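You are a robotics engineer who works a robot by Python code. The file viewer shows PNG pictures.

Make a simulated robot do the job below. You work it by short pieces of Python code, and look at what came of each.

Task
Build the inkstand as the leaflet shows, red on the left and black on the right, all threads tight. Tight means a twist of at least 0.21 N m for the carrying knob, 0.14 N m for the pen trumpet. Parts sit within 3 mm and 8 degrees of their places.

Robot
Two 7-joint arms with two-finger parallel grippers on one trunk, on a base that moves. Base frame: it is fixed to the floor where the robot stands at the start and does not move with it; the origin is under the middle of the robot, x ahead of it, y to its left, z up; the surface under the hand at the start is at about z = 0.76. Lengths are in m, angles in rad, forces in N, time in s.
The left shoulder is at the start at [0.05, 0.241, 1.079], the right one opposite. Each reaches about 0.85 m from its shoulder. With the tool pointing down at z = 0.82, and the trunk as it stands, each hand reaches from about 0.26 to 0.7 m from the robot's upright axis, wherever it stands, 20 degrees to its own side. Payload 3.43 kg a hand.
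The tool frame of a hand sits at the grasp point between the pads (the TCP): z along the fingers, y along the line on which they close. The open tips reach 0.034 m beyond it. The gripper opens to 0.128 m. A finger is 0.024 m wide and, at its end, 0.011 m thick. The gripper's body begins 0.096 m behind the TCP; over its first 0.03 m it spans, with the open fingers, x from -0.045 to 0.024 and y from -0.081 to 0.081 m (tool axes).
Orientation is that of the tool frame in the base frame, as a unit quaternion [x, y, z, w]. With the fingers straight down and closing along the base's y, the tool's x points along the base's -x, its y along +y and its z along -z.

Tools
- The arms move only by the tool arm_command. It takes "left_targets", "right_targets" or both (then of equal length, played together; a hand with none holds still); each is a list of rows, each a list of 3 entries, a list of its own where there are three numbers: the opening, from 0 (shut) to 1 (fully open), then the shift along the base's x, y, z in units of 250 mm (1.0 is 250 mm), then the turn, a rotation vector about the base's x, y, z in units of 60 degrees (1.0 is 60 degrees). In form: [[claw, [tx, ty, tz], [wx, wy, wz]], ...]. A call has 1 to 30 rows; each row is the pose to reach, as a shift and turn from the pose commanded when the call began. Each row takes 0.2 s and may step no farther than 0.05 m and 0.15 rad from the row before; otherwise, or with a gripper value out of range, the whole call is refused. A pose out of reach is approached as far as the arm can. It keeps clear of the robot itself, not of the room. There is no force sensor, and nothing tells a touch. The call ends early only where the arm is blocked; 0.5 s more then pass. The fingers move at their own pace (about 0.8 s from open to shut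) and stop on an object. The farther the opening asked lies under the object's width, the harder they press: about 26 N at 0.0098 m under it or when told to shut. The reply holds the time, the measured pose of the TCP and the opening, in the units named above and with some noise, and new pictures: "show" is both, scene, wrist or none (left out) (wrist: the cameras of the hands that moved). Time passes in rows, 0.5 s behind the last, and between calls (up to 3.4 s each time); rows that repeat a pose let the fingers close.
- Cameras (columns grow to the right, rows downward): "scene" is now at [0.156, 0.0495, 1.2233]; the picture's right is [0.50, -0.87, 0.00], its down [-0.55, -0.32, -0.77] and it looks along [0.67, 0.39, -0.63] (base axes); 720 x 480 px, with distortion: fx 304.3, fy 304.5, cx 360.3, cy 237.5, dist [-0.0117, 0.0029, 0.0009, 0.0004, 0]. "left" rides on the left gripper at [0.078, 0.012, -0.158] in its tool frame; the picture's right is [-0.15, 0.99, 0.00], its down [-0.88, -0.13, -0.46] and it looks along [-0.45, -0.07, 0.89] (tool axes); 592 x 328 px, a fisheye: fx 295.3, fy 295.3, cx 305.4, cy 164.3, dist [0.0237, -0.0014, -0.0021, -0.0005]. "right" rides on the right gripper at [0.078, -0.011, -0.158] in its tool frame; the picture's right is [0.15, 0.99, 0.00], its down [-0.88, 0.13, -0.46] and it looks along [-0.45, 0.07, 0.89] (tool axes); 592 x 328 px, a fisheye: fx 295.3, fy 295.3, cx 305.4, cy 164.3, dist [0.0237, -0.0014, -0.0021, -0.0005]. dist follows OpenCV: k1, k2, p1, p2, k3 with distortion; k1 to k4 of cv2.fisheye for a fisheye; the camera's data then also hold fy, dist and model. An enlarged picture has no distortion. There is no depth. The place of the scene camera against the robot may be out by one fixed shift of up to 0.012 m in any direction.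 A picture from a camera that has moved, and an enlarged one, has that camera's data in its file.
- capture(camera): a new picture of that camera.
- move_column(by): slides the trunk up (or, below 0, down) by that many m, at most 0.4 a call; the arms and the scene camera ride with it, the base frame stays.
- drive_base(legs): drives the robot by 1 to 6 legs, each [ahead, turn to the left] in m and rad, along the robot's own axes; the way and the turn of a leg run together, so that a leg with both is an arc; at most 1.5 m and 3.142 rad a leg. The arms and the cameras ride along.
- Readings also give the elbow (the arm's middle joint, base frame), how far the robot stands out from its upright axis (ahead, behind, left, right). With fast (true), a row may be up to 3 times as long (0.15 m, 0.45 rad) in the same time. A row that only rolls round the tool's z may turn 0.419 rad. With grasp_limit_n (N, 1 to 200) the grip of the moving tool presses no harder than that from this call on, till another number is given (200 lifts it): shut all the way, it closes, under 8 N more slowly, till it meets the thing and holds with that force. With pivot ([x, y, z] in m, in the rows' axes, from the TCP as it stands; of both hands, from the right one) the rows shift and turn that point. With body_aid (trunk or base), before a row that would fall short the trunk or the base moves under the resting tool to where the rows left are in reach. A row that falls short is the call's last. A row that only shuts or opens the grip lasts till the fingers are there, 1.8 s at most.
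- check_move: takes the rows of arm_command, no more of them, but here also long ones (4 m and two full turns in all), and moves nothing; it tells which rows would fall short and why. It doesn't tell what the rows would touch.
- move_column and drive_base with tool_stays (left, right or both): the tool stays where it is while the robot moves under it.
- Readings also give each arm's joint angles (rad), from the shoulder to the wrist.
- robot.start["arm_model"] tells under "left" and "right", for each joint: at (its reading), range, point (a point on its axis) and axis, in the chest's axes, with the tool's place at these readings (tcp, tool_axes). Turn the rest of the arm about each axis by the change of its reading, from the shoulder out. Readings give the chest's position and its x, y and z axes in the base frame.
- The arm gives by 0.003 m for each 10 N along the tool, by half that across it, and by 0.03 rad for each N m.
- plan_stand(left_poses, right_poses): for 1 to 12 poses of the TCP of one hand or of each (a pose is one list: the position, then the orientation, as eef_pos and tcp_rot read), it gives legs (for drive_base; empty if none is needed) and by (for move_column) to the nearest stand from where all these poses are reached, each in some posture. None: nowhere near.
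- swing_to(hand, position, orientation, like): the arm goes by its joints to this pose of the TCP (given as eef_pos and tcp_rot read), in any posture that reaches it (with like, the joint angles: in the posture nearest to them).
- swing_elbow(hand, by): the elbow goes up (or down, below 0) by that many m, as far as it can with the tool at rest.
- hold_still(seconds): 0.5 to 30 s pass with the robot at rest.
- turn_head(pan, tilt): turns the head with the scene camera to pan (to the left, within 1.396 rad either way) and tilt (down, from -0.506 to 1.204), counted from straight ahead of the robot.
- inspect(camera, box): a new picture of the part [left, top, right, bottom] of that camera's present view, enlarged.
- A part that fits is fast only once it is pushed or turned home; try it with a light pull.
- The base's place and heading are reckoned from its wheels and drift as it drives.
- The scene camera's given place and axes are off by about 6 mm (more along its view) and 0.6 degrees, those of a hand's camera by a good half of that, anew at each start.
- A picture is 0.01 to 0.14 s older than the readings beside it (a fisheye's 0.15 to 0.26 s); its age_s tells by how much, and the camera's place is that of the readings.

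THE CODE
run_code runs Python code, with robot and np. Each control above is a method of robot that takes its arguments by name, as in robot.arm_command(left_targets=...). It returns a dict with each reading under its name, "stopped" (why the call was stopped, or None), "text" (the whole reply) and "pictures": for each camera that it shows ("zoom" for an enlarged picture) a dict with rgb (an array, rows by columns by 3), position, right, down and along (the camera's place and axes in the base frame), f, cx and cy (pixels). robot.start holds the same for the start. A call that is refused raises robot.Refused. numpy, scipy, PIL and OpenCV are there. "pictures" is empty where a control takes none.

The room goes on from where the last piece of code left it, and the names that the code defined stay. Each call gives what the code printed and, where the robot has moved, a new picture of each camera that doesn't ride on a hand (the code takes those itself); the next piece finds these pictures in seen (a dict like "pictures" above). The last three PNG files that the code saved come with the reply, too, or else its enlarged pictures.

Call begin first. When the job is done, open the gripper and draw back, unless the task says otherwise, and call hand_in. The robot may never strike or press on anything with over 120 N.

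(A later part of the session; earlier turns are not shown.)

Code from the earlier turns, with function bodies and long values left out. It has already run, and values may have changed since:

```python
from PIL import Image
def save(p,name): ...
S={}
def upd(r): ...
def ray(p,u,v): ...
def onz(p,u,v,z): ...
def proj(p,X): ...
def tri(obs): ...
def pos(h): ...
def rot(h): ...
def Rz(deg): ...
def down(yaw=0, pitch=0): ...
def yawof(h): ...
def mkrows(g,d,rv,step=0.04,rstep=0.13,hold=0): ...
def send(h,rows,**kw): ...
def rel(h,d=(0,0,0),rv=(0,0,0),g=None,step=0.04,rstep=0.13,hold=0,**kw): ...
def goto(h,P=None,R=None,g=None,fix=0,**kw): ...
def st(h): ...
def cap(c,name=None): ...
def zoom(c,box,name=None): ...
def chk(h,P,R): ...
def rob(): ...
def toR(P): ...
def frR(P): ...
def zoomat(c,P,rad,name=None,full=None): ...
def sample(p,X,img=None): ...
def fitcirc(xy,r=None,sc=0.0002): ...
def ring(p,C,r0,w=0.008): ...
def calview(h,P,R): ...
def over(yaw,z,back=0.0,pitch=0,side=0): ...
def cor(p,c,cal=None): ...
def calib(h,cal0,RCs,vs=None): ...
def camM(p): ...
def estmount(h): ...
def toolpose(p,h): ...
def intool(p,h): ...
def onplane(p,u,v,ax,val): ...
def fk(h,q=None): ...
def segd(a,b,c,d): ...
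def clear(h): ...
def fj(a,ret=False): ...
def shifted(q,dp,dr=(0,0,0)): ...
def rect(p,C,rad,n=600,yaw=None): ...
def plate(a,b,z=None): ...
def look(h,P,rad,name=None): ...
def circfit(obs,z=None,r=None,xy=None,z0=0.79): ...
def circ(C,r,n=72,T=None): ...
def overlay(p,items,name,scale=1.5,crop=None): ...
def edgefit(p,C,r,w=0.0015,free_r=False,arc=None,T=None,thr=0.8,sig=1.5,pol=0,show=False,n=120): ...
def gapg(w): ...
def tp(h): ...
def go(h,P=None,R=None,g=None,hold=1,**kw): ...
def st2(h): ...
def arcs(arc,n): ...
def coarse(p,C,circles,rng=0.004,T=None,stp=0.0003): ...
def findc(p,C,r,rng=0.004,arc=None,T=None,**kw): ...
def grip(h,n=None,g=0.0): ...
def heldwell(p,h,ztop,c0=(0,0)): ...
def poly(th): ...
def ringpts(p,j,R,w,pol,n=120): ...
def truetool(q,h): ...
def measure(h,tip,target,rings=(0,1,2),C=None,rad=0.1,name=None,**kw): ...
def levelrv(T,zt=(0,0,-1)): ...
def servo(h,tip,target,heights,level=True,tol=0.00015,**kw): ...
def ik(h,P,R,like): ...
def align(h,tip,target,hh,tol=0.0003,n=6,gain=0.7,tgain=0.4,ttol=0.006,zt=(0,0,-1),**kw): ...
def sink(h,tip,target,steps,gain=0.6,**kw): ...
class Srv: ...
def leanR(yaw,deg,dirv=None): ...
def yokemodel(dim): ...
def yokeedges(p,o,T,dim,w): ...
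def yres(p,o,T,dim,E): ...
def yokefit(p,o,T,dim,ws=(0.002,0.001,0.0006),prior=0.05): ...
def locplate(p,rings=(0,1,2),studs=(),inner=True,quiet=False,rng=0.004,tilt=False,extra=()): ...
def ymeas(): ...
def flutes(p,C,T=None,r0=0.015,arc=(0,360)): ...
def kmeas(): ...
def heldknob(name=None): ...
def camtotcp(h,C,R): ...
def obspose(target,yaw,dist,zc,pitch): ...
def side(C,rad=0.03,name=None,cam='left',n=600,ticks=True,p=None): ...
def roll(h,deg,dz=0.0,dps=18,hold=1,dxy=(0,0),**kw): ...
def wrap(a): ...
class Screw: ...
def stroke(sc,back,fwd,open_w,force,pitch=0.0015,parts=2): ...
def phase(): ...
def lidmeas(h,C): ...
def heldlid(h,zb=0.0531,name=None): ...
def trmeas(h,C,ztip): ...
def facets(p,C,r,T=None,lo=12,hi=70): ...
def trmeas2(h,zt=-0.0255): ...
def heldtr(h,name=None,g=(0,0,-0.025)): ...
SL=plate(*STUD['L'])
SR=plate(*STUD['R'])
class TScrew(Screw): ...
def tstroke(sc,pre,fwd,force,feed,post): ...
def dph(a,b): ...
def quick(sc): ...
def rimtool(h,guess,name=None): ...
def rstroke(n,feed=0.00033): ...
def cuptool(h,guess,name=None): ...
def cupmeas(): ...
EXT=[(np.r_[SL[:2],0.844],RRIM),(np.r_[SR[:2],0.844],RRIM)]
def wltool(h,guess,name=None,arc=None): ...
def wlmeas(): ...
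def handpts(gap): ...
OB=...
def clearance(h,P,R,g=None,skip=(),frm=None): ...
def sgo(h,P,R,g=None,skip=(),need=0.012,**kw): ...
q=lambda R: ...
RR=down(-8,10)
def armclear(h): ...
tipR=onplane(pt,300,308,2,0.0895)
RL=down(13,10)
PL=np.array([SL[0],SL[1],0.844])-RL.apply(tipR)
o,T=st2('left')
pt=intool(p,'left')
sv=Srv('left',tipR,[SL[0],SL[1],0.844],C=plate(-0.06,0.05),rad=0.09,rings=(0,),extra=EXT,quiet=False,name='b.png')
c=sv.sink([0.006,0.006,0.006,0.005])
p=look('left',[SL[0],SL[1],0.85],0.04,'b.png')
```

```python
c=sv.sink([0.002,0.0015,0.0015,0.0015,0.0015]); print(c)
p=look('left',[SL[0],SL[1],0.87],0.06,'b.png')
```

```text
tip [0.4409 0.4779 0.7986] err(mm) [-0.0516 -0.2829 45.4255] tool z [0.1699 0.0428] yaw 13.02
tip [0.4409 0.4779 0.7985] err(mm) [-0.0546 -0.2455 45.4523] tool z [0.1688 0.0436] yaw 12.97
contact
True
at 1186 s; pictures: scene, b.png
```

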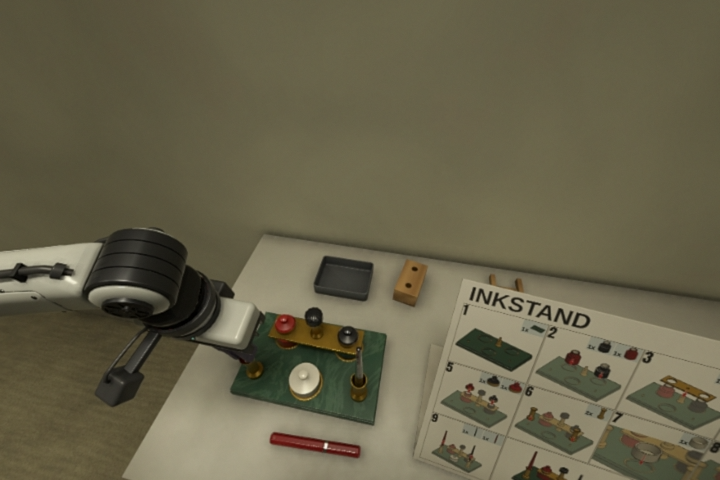

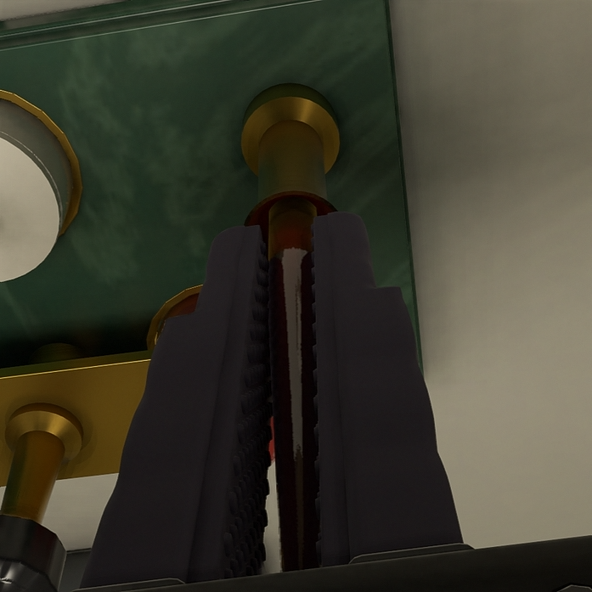

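```python
c=sv.sink([0.0012]); print(c)
rel('left',[0,0,0.0022],hold=1)
rel('left',g=gapg(0.016),hold=3)
rel('left',g=gapg(0.036),hold=3)
st2('left')
p=look('left',[SL[0],SL[1],0.87],0.06,'a.png')
chk('left',pos('left')+[0,0,0.13],rot('left'))
rel('left',[0,0,0.13],step=0.015,hold=1)
st2('left')
OB['penR']=(np.array([SL[0],SL[1],0.8]),0.01,0.953)
p=look('left',plate(-0.05,0.03,0.84),0.12,'b.png')
z=zoom('scene',[215,290,405,440],'c.png')
```

```text
tip [0.441  0.4779 0.7982] err(mm) [-0.1237 -0.2532 45.7968] tool z [0.1683 0.0429] yaw 13.05
contact
True
left t 1190.6 cam-tcp [0.4378 0.4778 0.8882] read [0.4381 0.477  0.8886] fk [0.4385 0.4761 0.8892] yaw 12.94 z [0.1632 0.0422] gap 0.036 q [1.023, 1.145, -1.281, 2.459, 1.101, -1.559, 1.281]
every row is in reach
left t 1193.3 cam-tcp [0.4359 0.4755 1.0173] read [0.4358 0.476  1.0196] fk [0.4354 0.4782 1.0183] yaw 12.99 z [0.1651 0.0424] gap 0.036 q [1.367, 1.11, -1.051, 2.466, 1.607, -1.817, 1.325]
at 1194 s; pictures: scene, a.png, b.png, c.png
```

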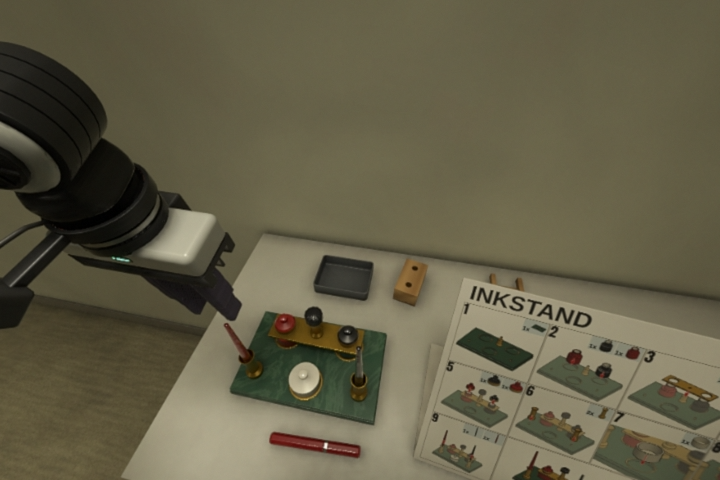

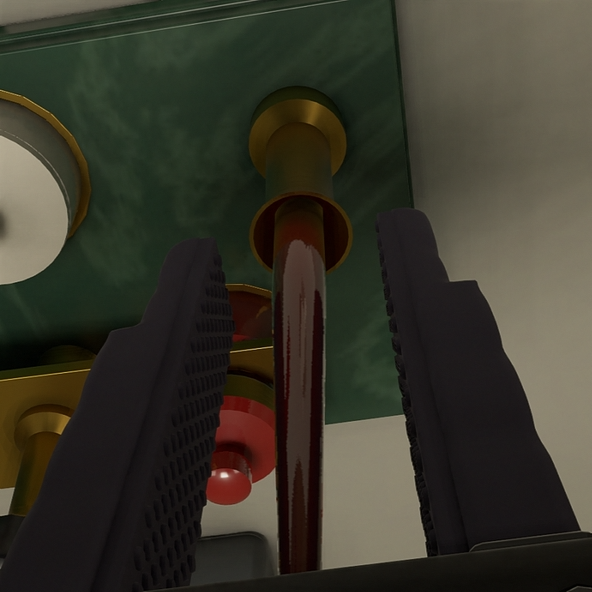

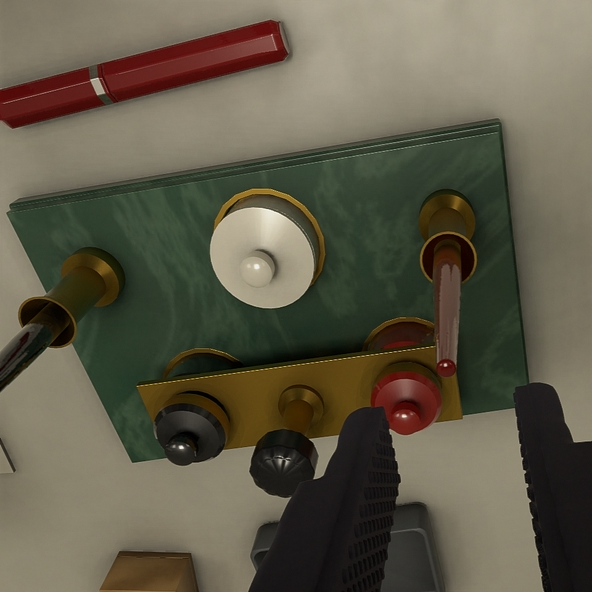

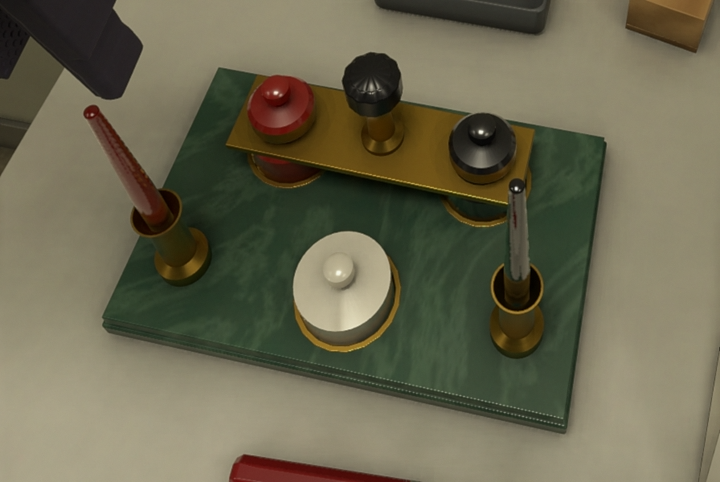

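```python
sgo('left',[0.40,0.58,1.04],down(0,15),step=0.03)
Po,Ro=obspose(plate(-0.02,0.0),-50,0.44,0.865,60); print(Po)
chk('left',Po+[0,0,0.15],Ro); chk('left',Po,Ro)
print(clearance('left',Po+[0,0,0.15],Ro,1.0), clearance('left',Po,Ro,1.0,frm=(Po+[0,0,0.15],Ro.as_matrix())))
```

```text
nearest penR 0.031
[0.3373 0.5961 0.8529]
every row is in reach
every row is in reach
('penR', 0.063) ('table', 0.063)
at 1195 s; pictures: scene
```

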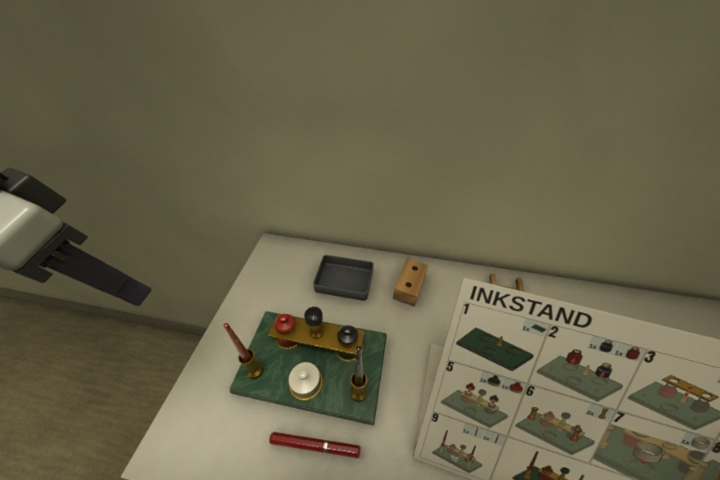

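```python
sgo('left',Po+[0,0,0.15],Ro,g=1.0,step=0.03,grasp_limit_n=40)
sgo('left',Po,Ro,step=0.025)
upd(robot.hold_still(seconds=1.0)); st2('left')
im=side(plate(-0.03,0,0.86),0.115,'a.png',n=800)
im=side(plate(0,0.05776,0.828),0.03,'b.png')
im=side(plate(0,-0.05776,0.828),0.03,'c.png')
```

```text
nearest penR 0.063
  nearest table 0.063
left t 1200.2 cam-tcp [0.3368 0.5966 0.8523] read [0.336  0.5963 0.8522] fk [0.3354 0.598  0.8523] yaw -50.04 z [ 0.5521 -0.6631] gap 0.1278 q [1.93, 2.194, -2.435, 1.869, 2.358, -1.07, -1.834]
at 1200 s; pictures: scene, a.png, b.png, c.png
```

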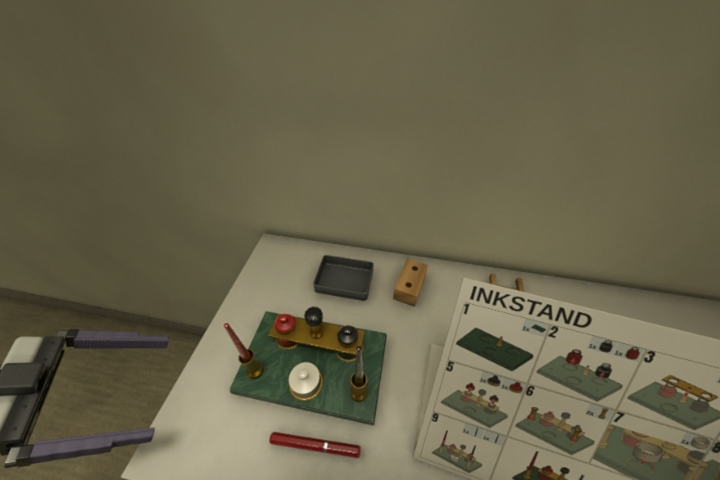

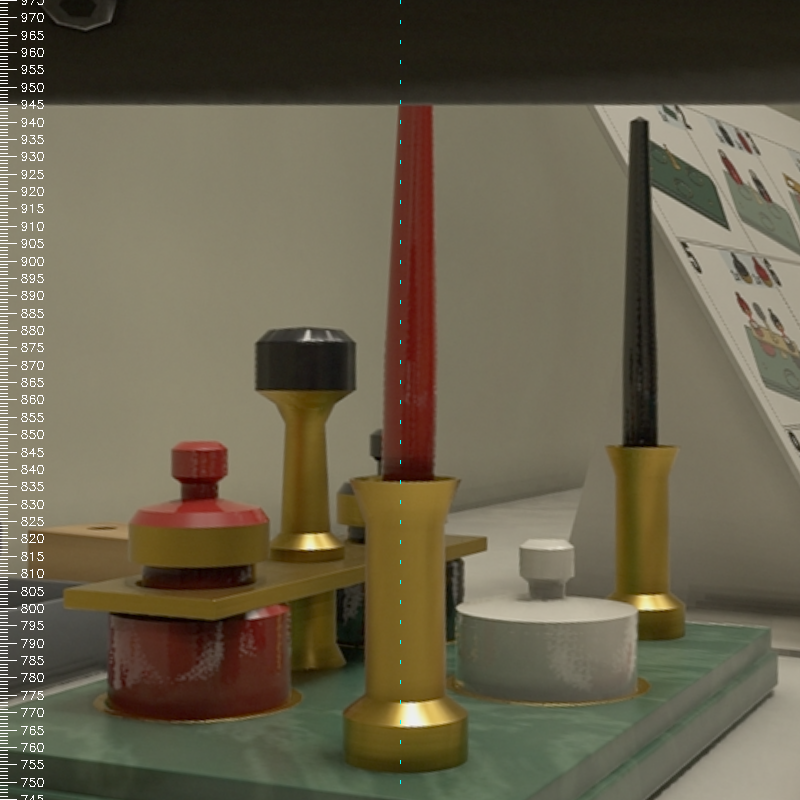

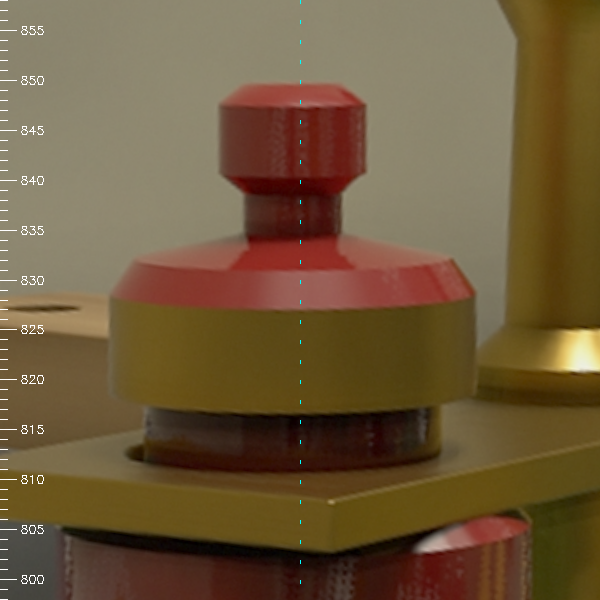

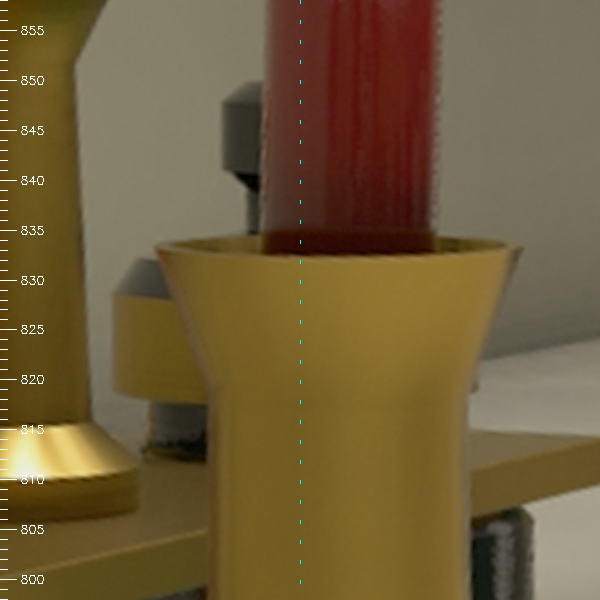

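```python
sgo('left',Po+[0,0,0.05],Ro,step=0.025)
upd(robot.hold_still(seconds=1.0))
a=side([SL[0],SL[1],0.895],0.07,n=500); b=side([SR[0],SR[1],0.895],0.07,n=500)
Image.fromarray(np.hstack([a,b])).save('a.png')
im=side(plate(-0.03,0,0.86),0.125,'b.png',n=800,ticks=False)
```

```text
nearest table 0.063
at 1202 s; pictures: scene, a.png, b.png
```

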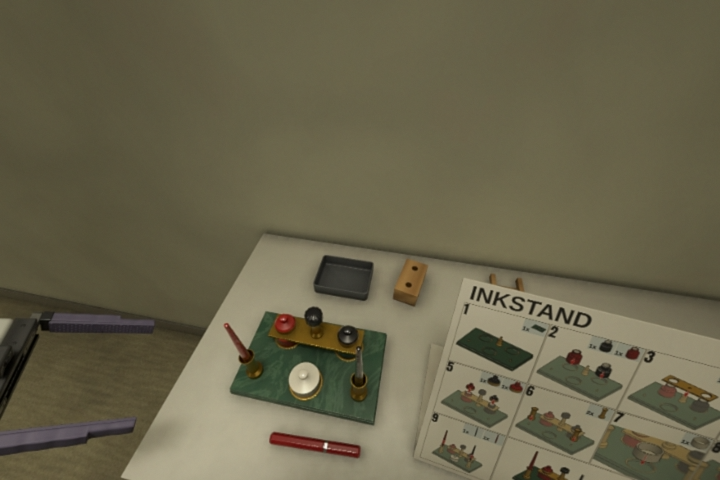

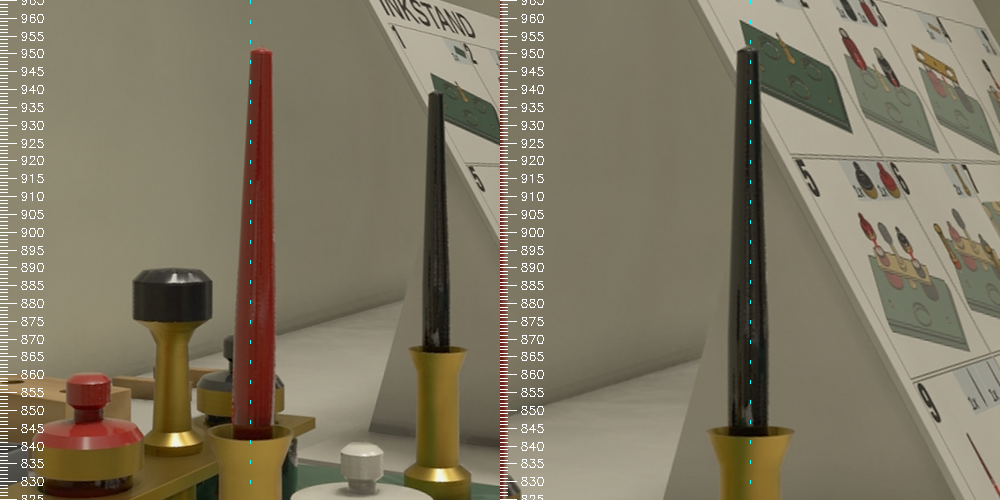

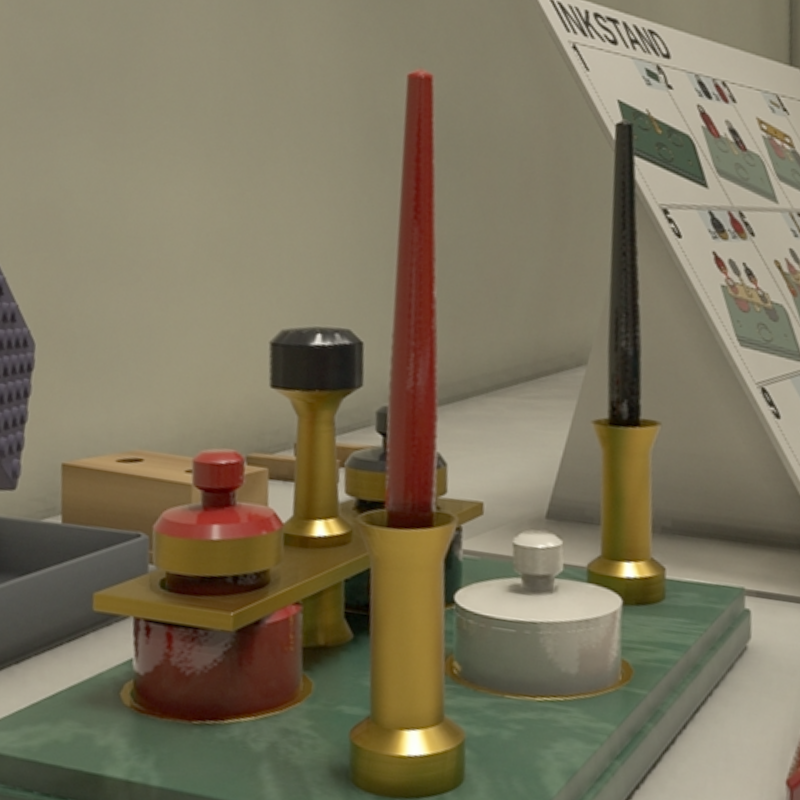

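```python
sgo('left',Po+[-0.03,0.05,0.15],Ro,step=0.03)
rel('right',g=1.0,hold=4)
print([ (k,S[k]) for k in S if 'head' in k or 'gap' in k])
z=zoom('scene',[205,290,415,440],'a.png')
r=upd(robot.turn_head(pan=-0.45,tilt=0.85))
save(r['pictures']['scene'],'b.png')
```

```text
nearest table 0.113
[('left_finger_gap', 0.1278), ('right_finger_gap', 0.1273), ('robot x, y, heading', [0.1736, 0.1795, 0.217]), ('head pan, tilt', [0.199, 0.801])]
at 1207 s; pictures: scene, a.png, b.png
```

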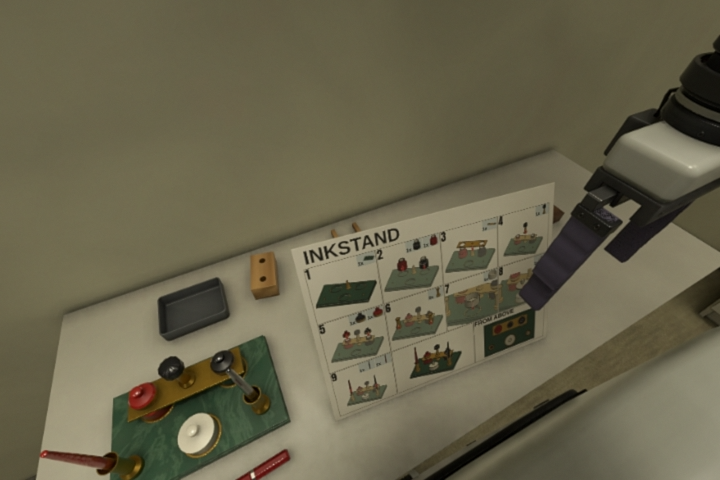

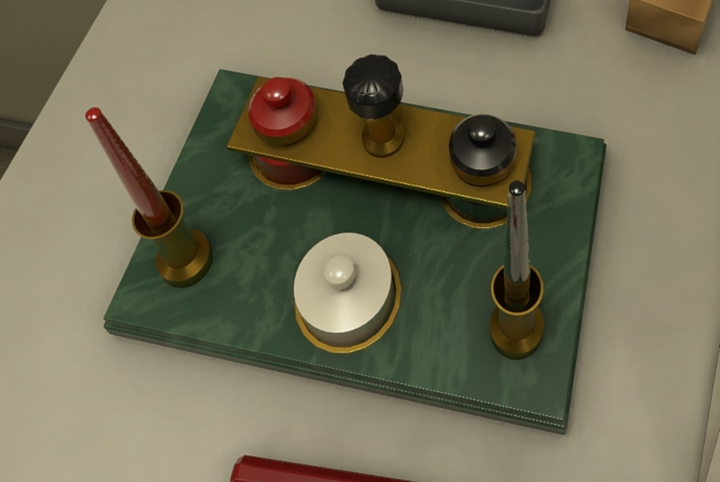

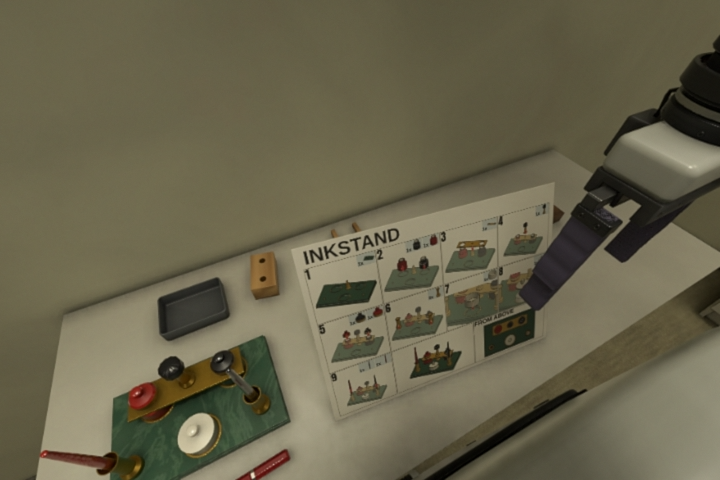

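```python
z=zoom('scene',[390,295,550,400],'a.png')
r=upd(robot.turn_head(pan=0.199,tilt=0.801))
upd(robot.hold_still(seconds=3))
z=zoom('scene',[205,290,415,440],'b.png')
```

```text
at 1211 s; pictures: scene, a.png, b.png
```

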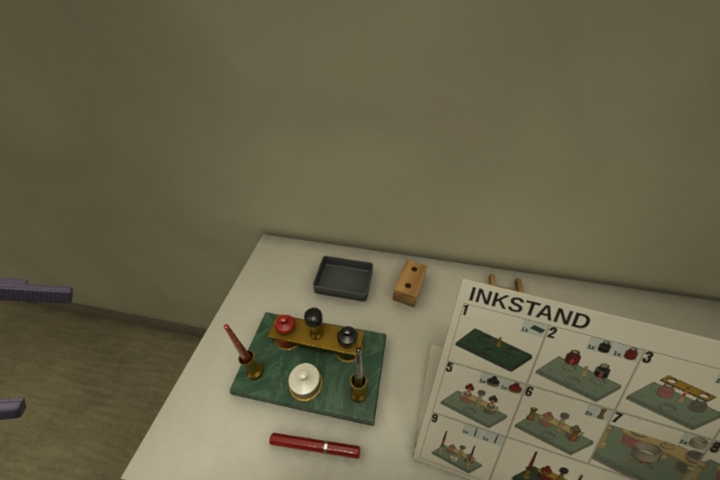

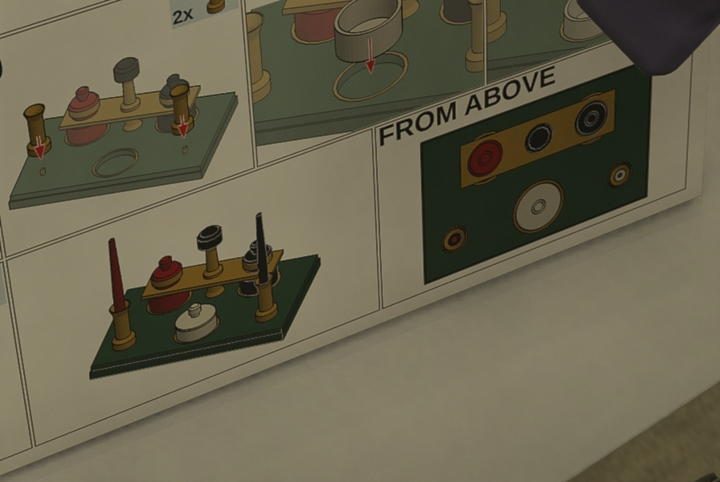

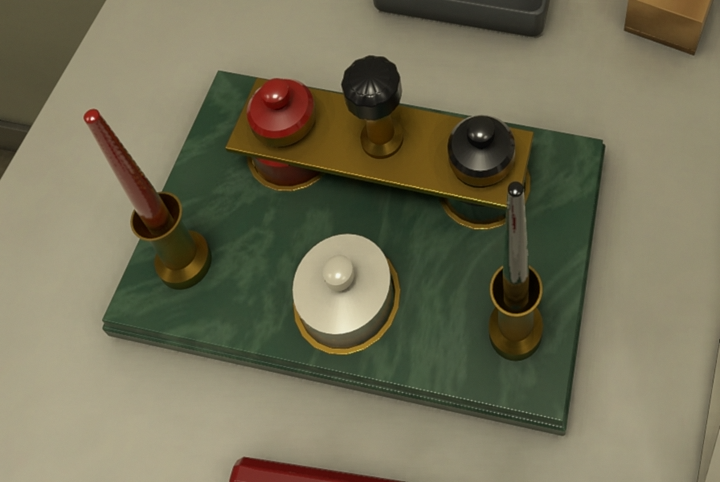

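Request:
hand_in()

```text
Handed in.
```

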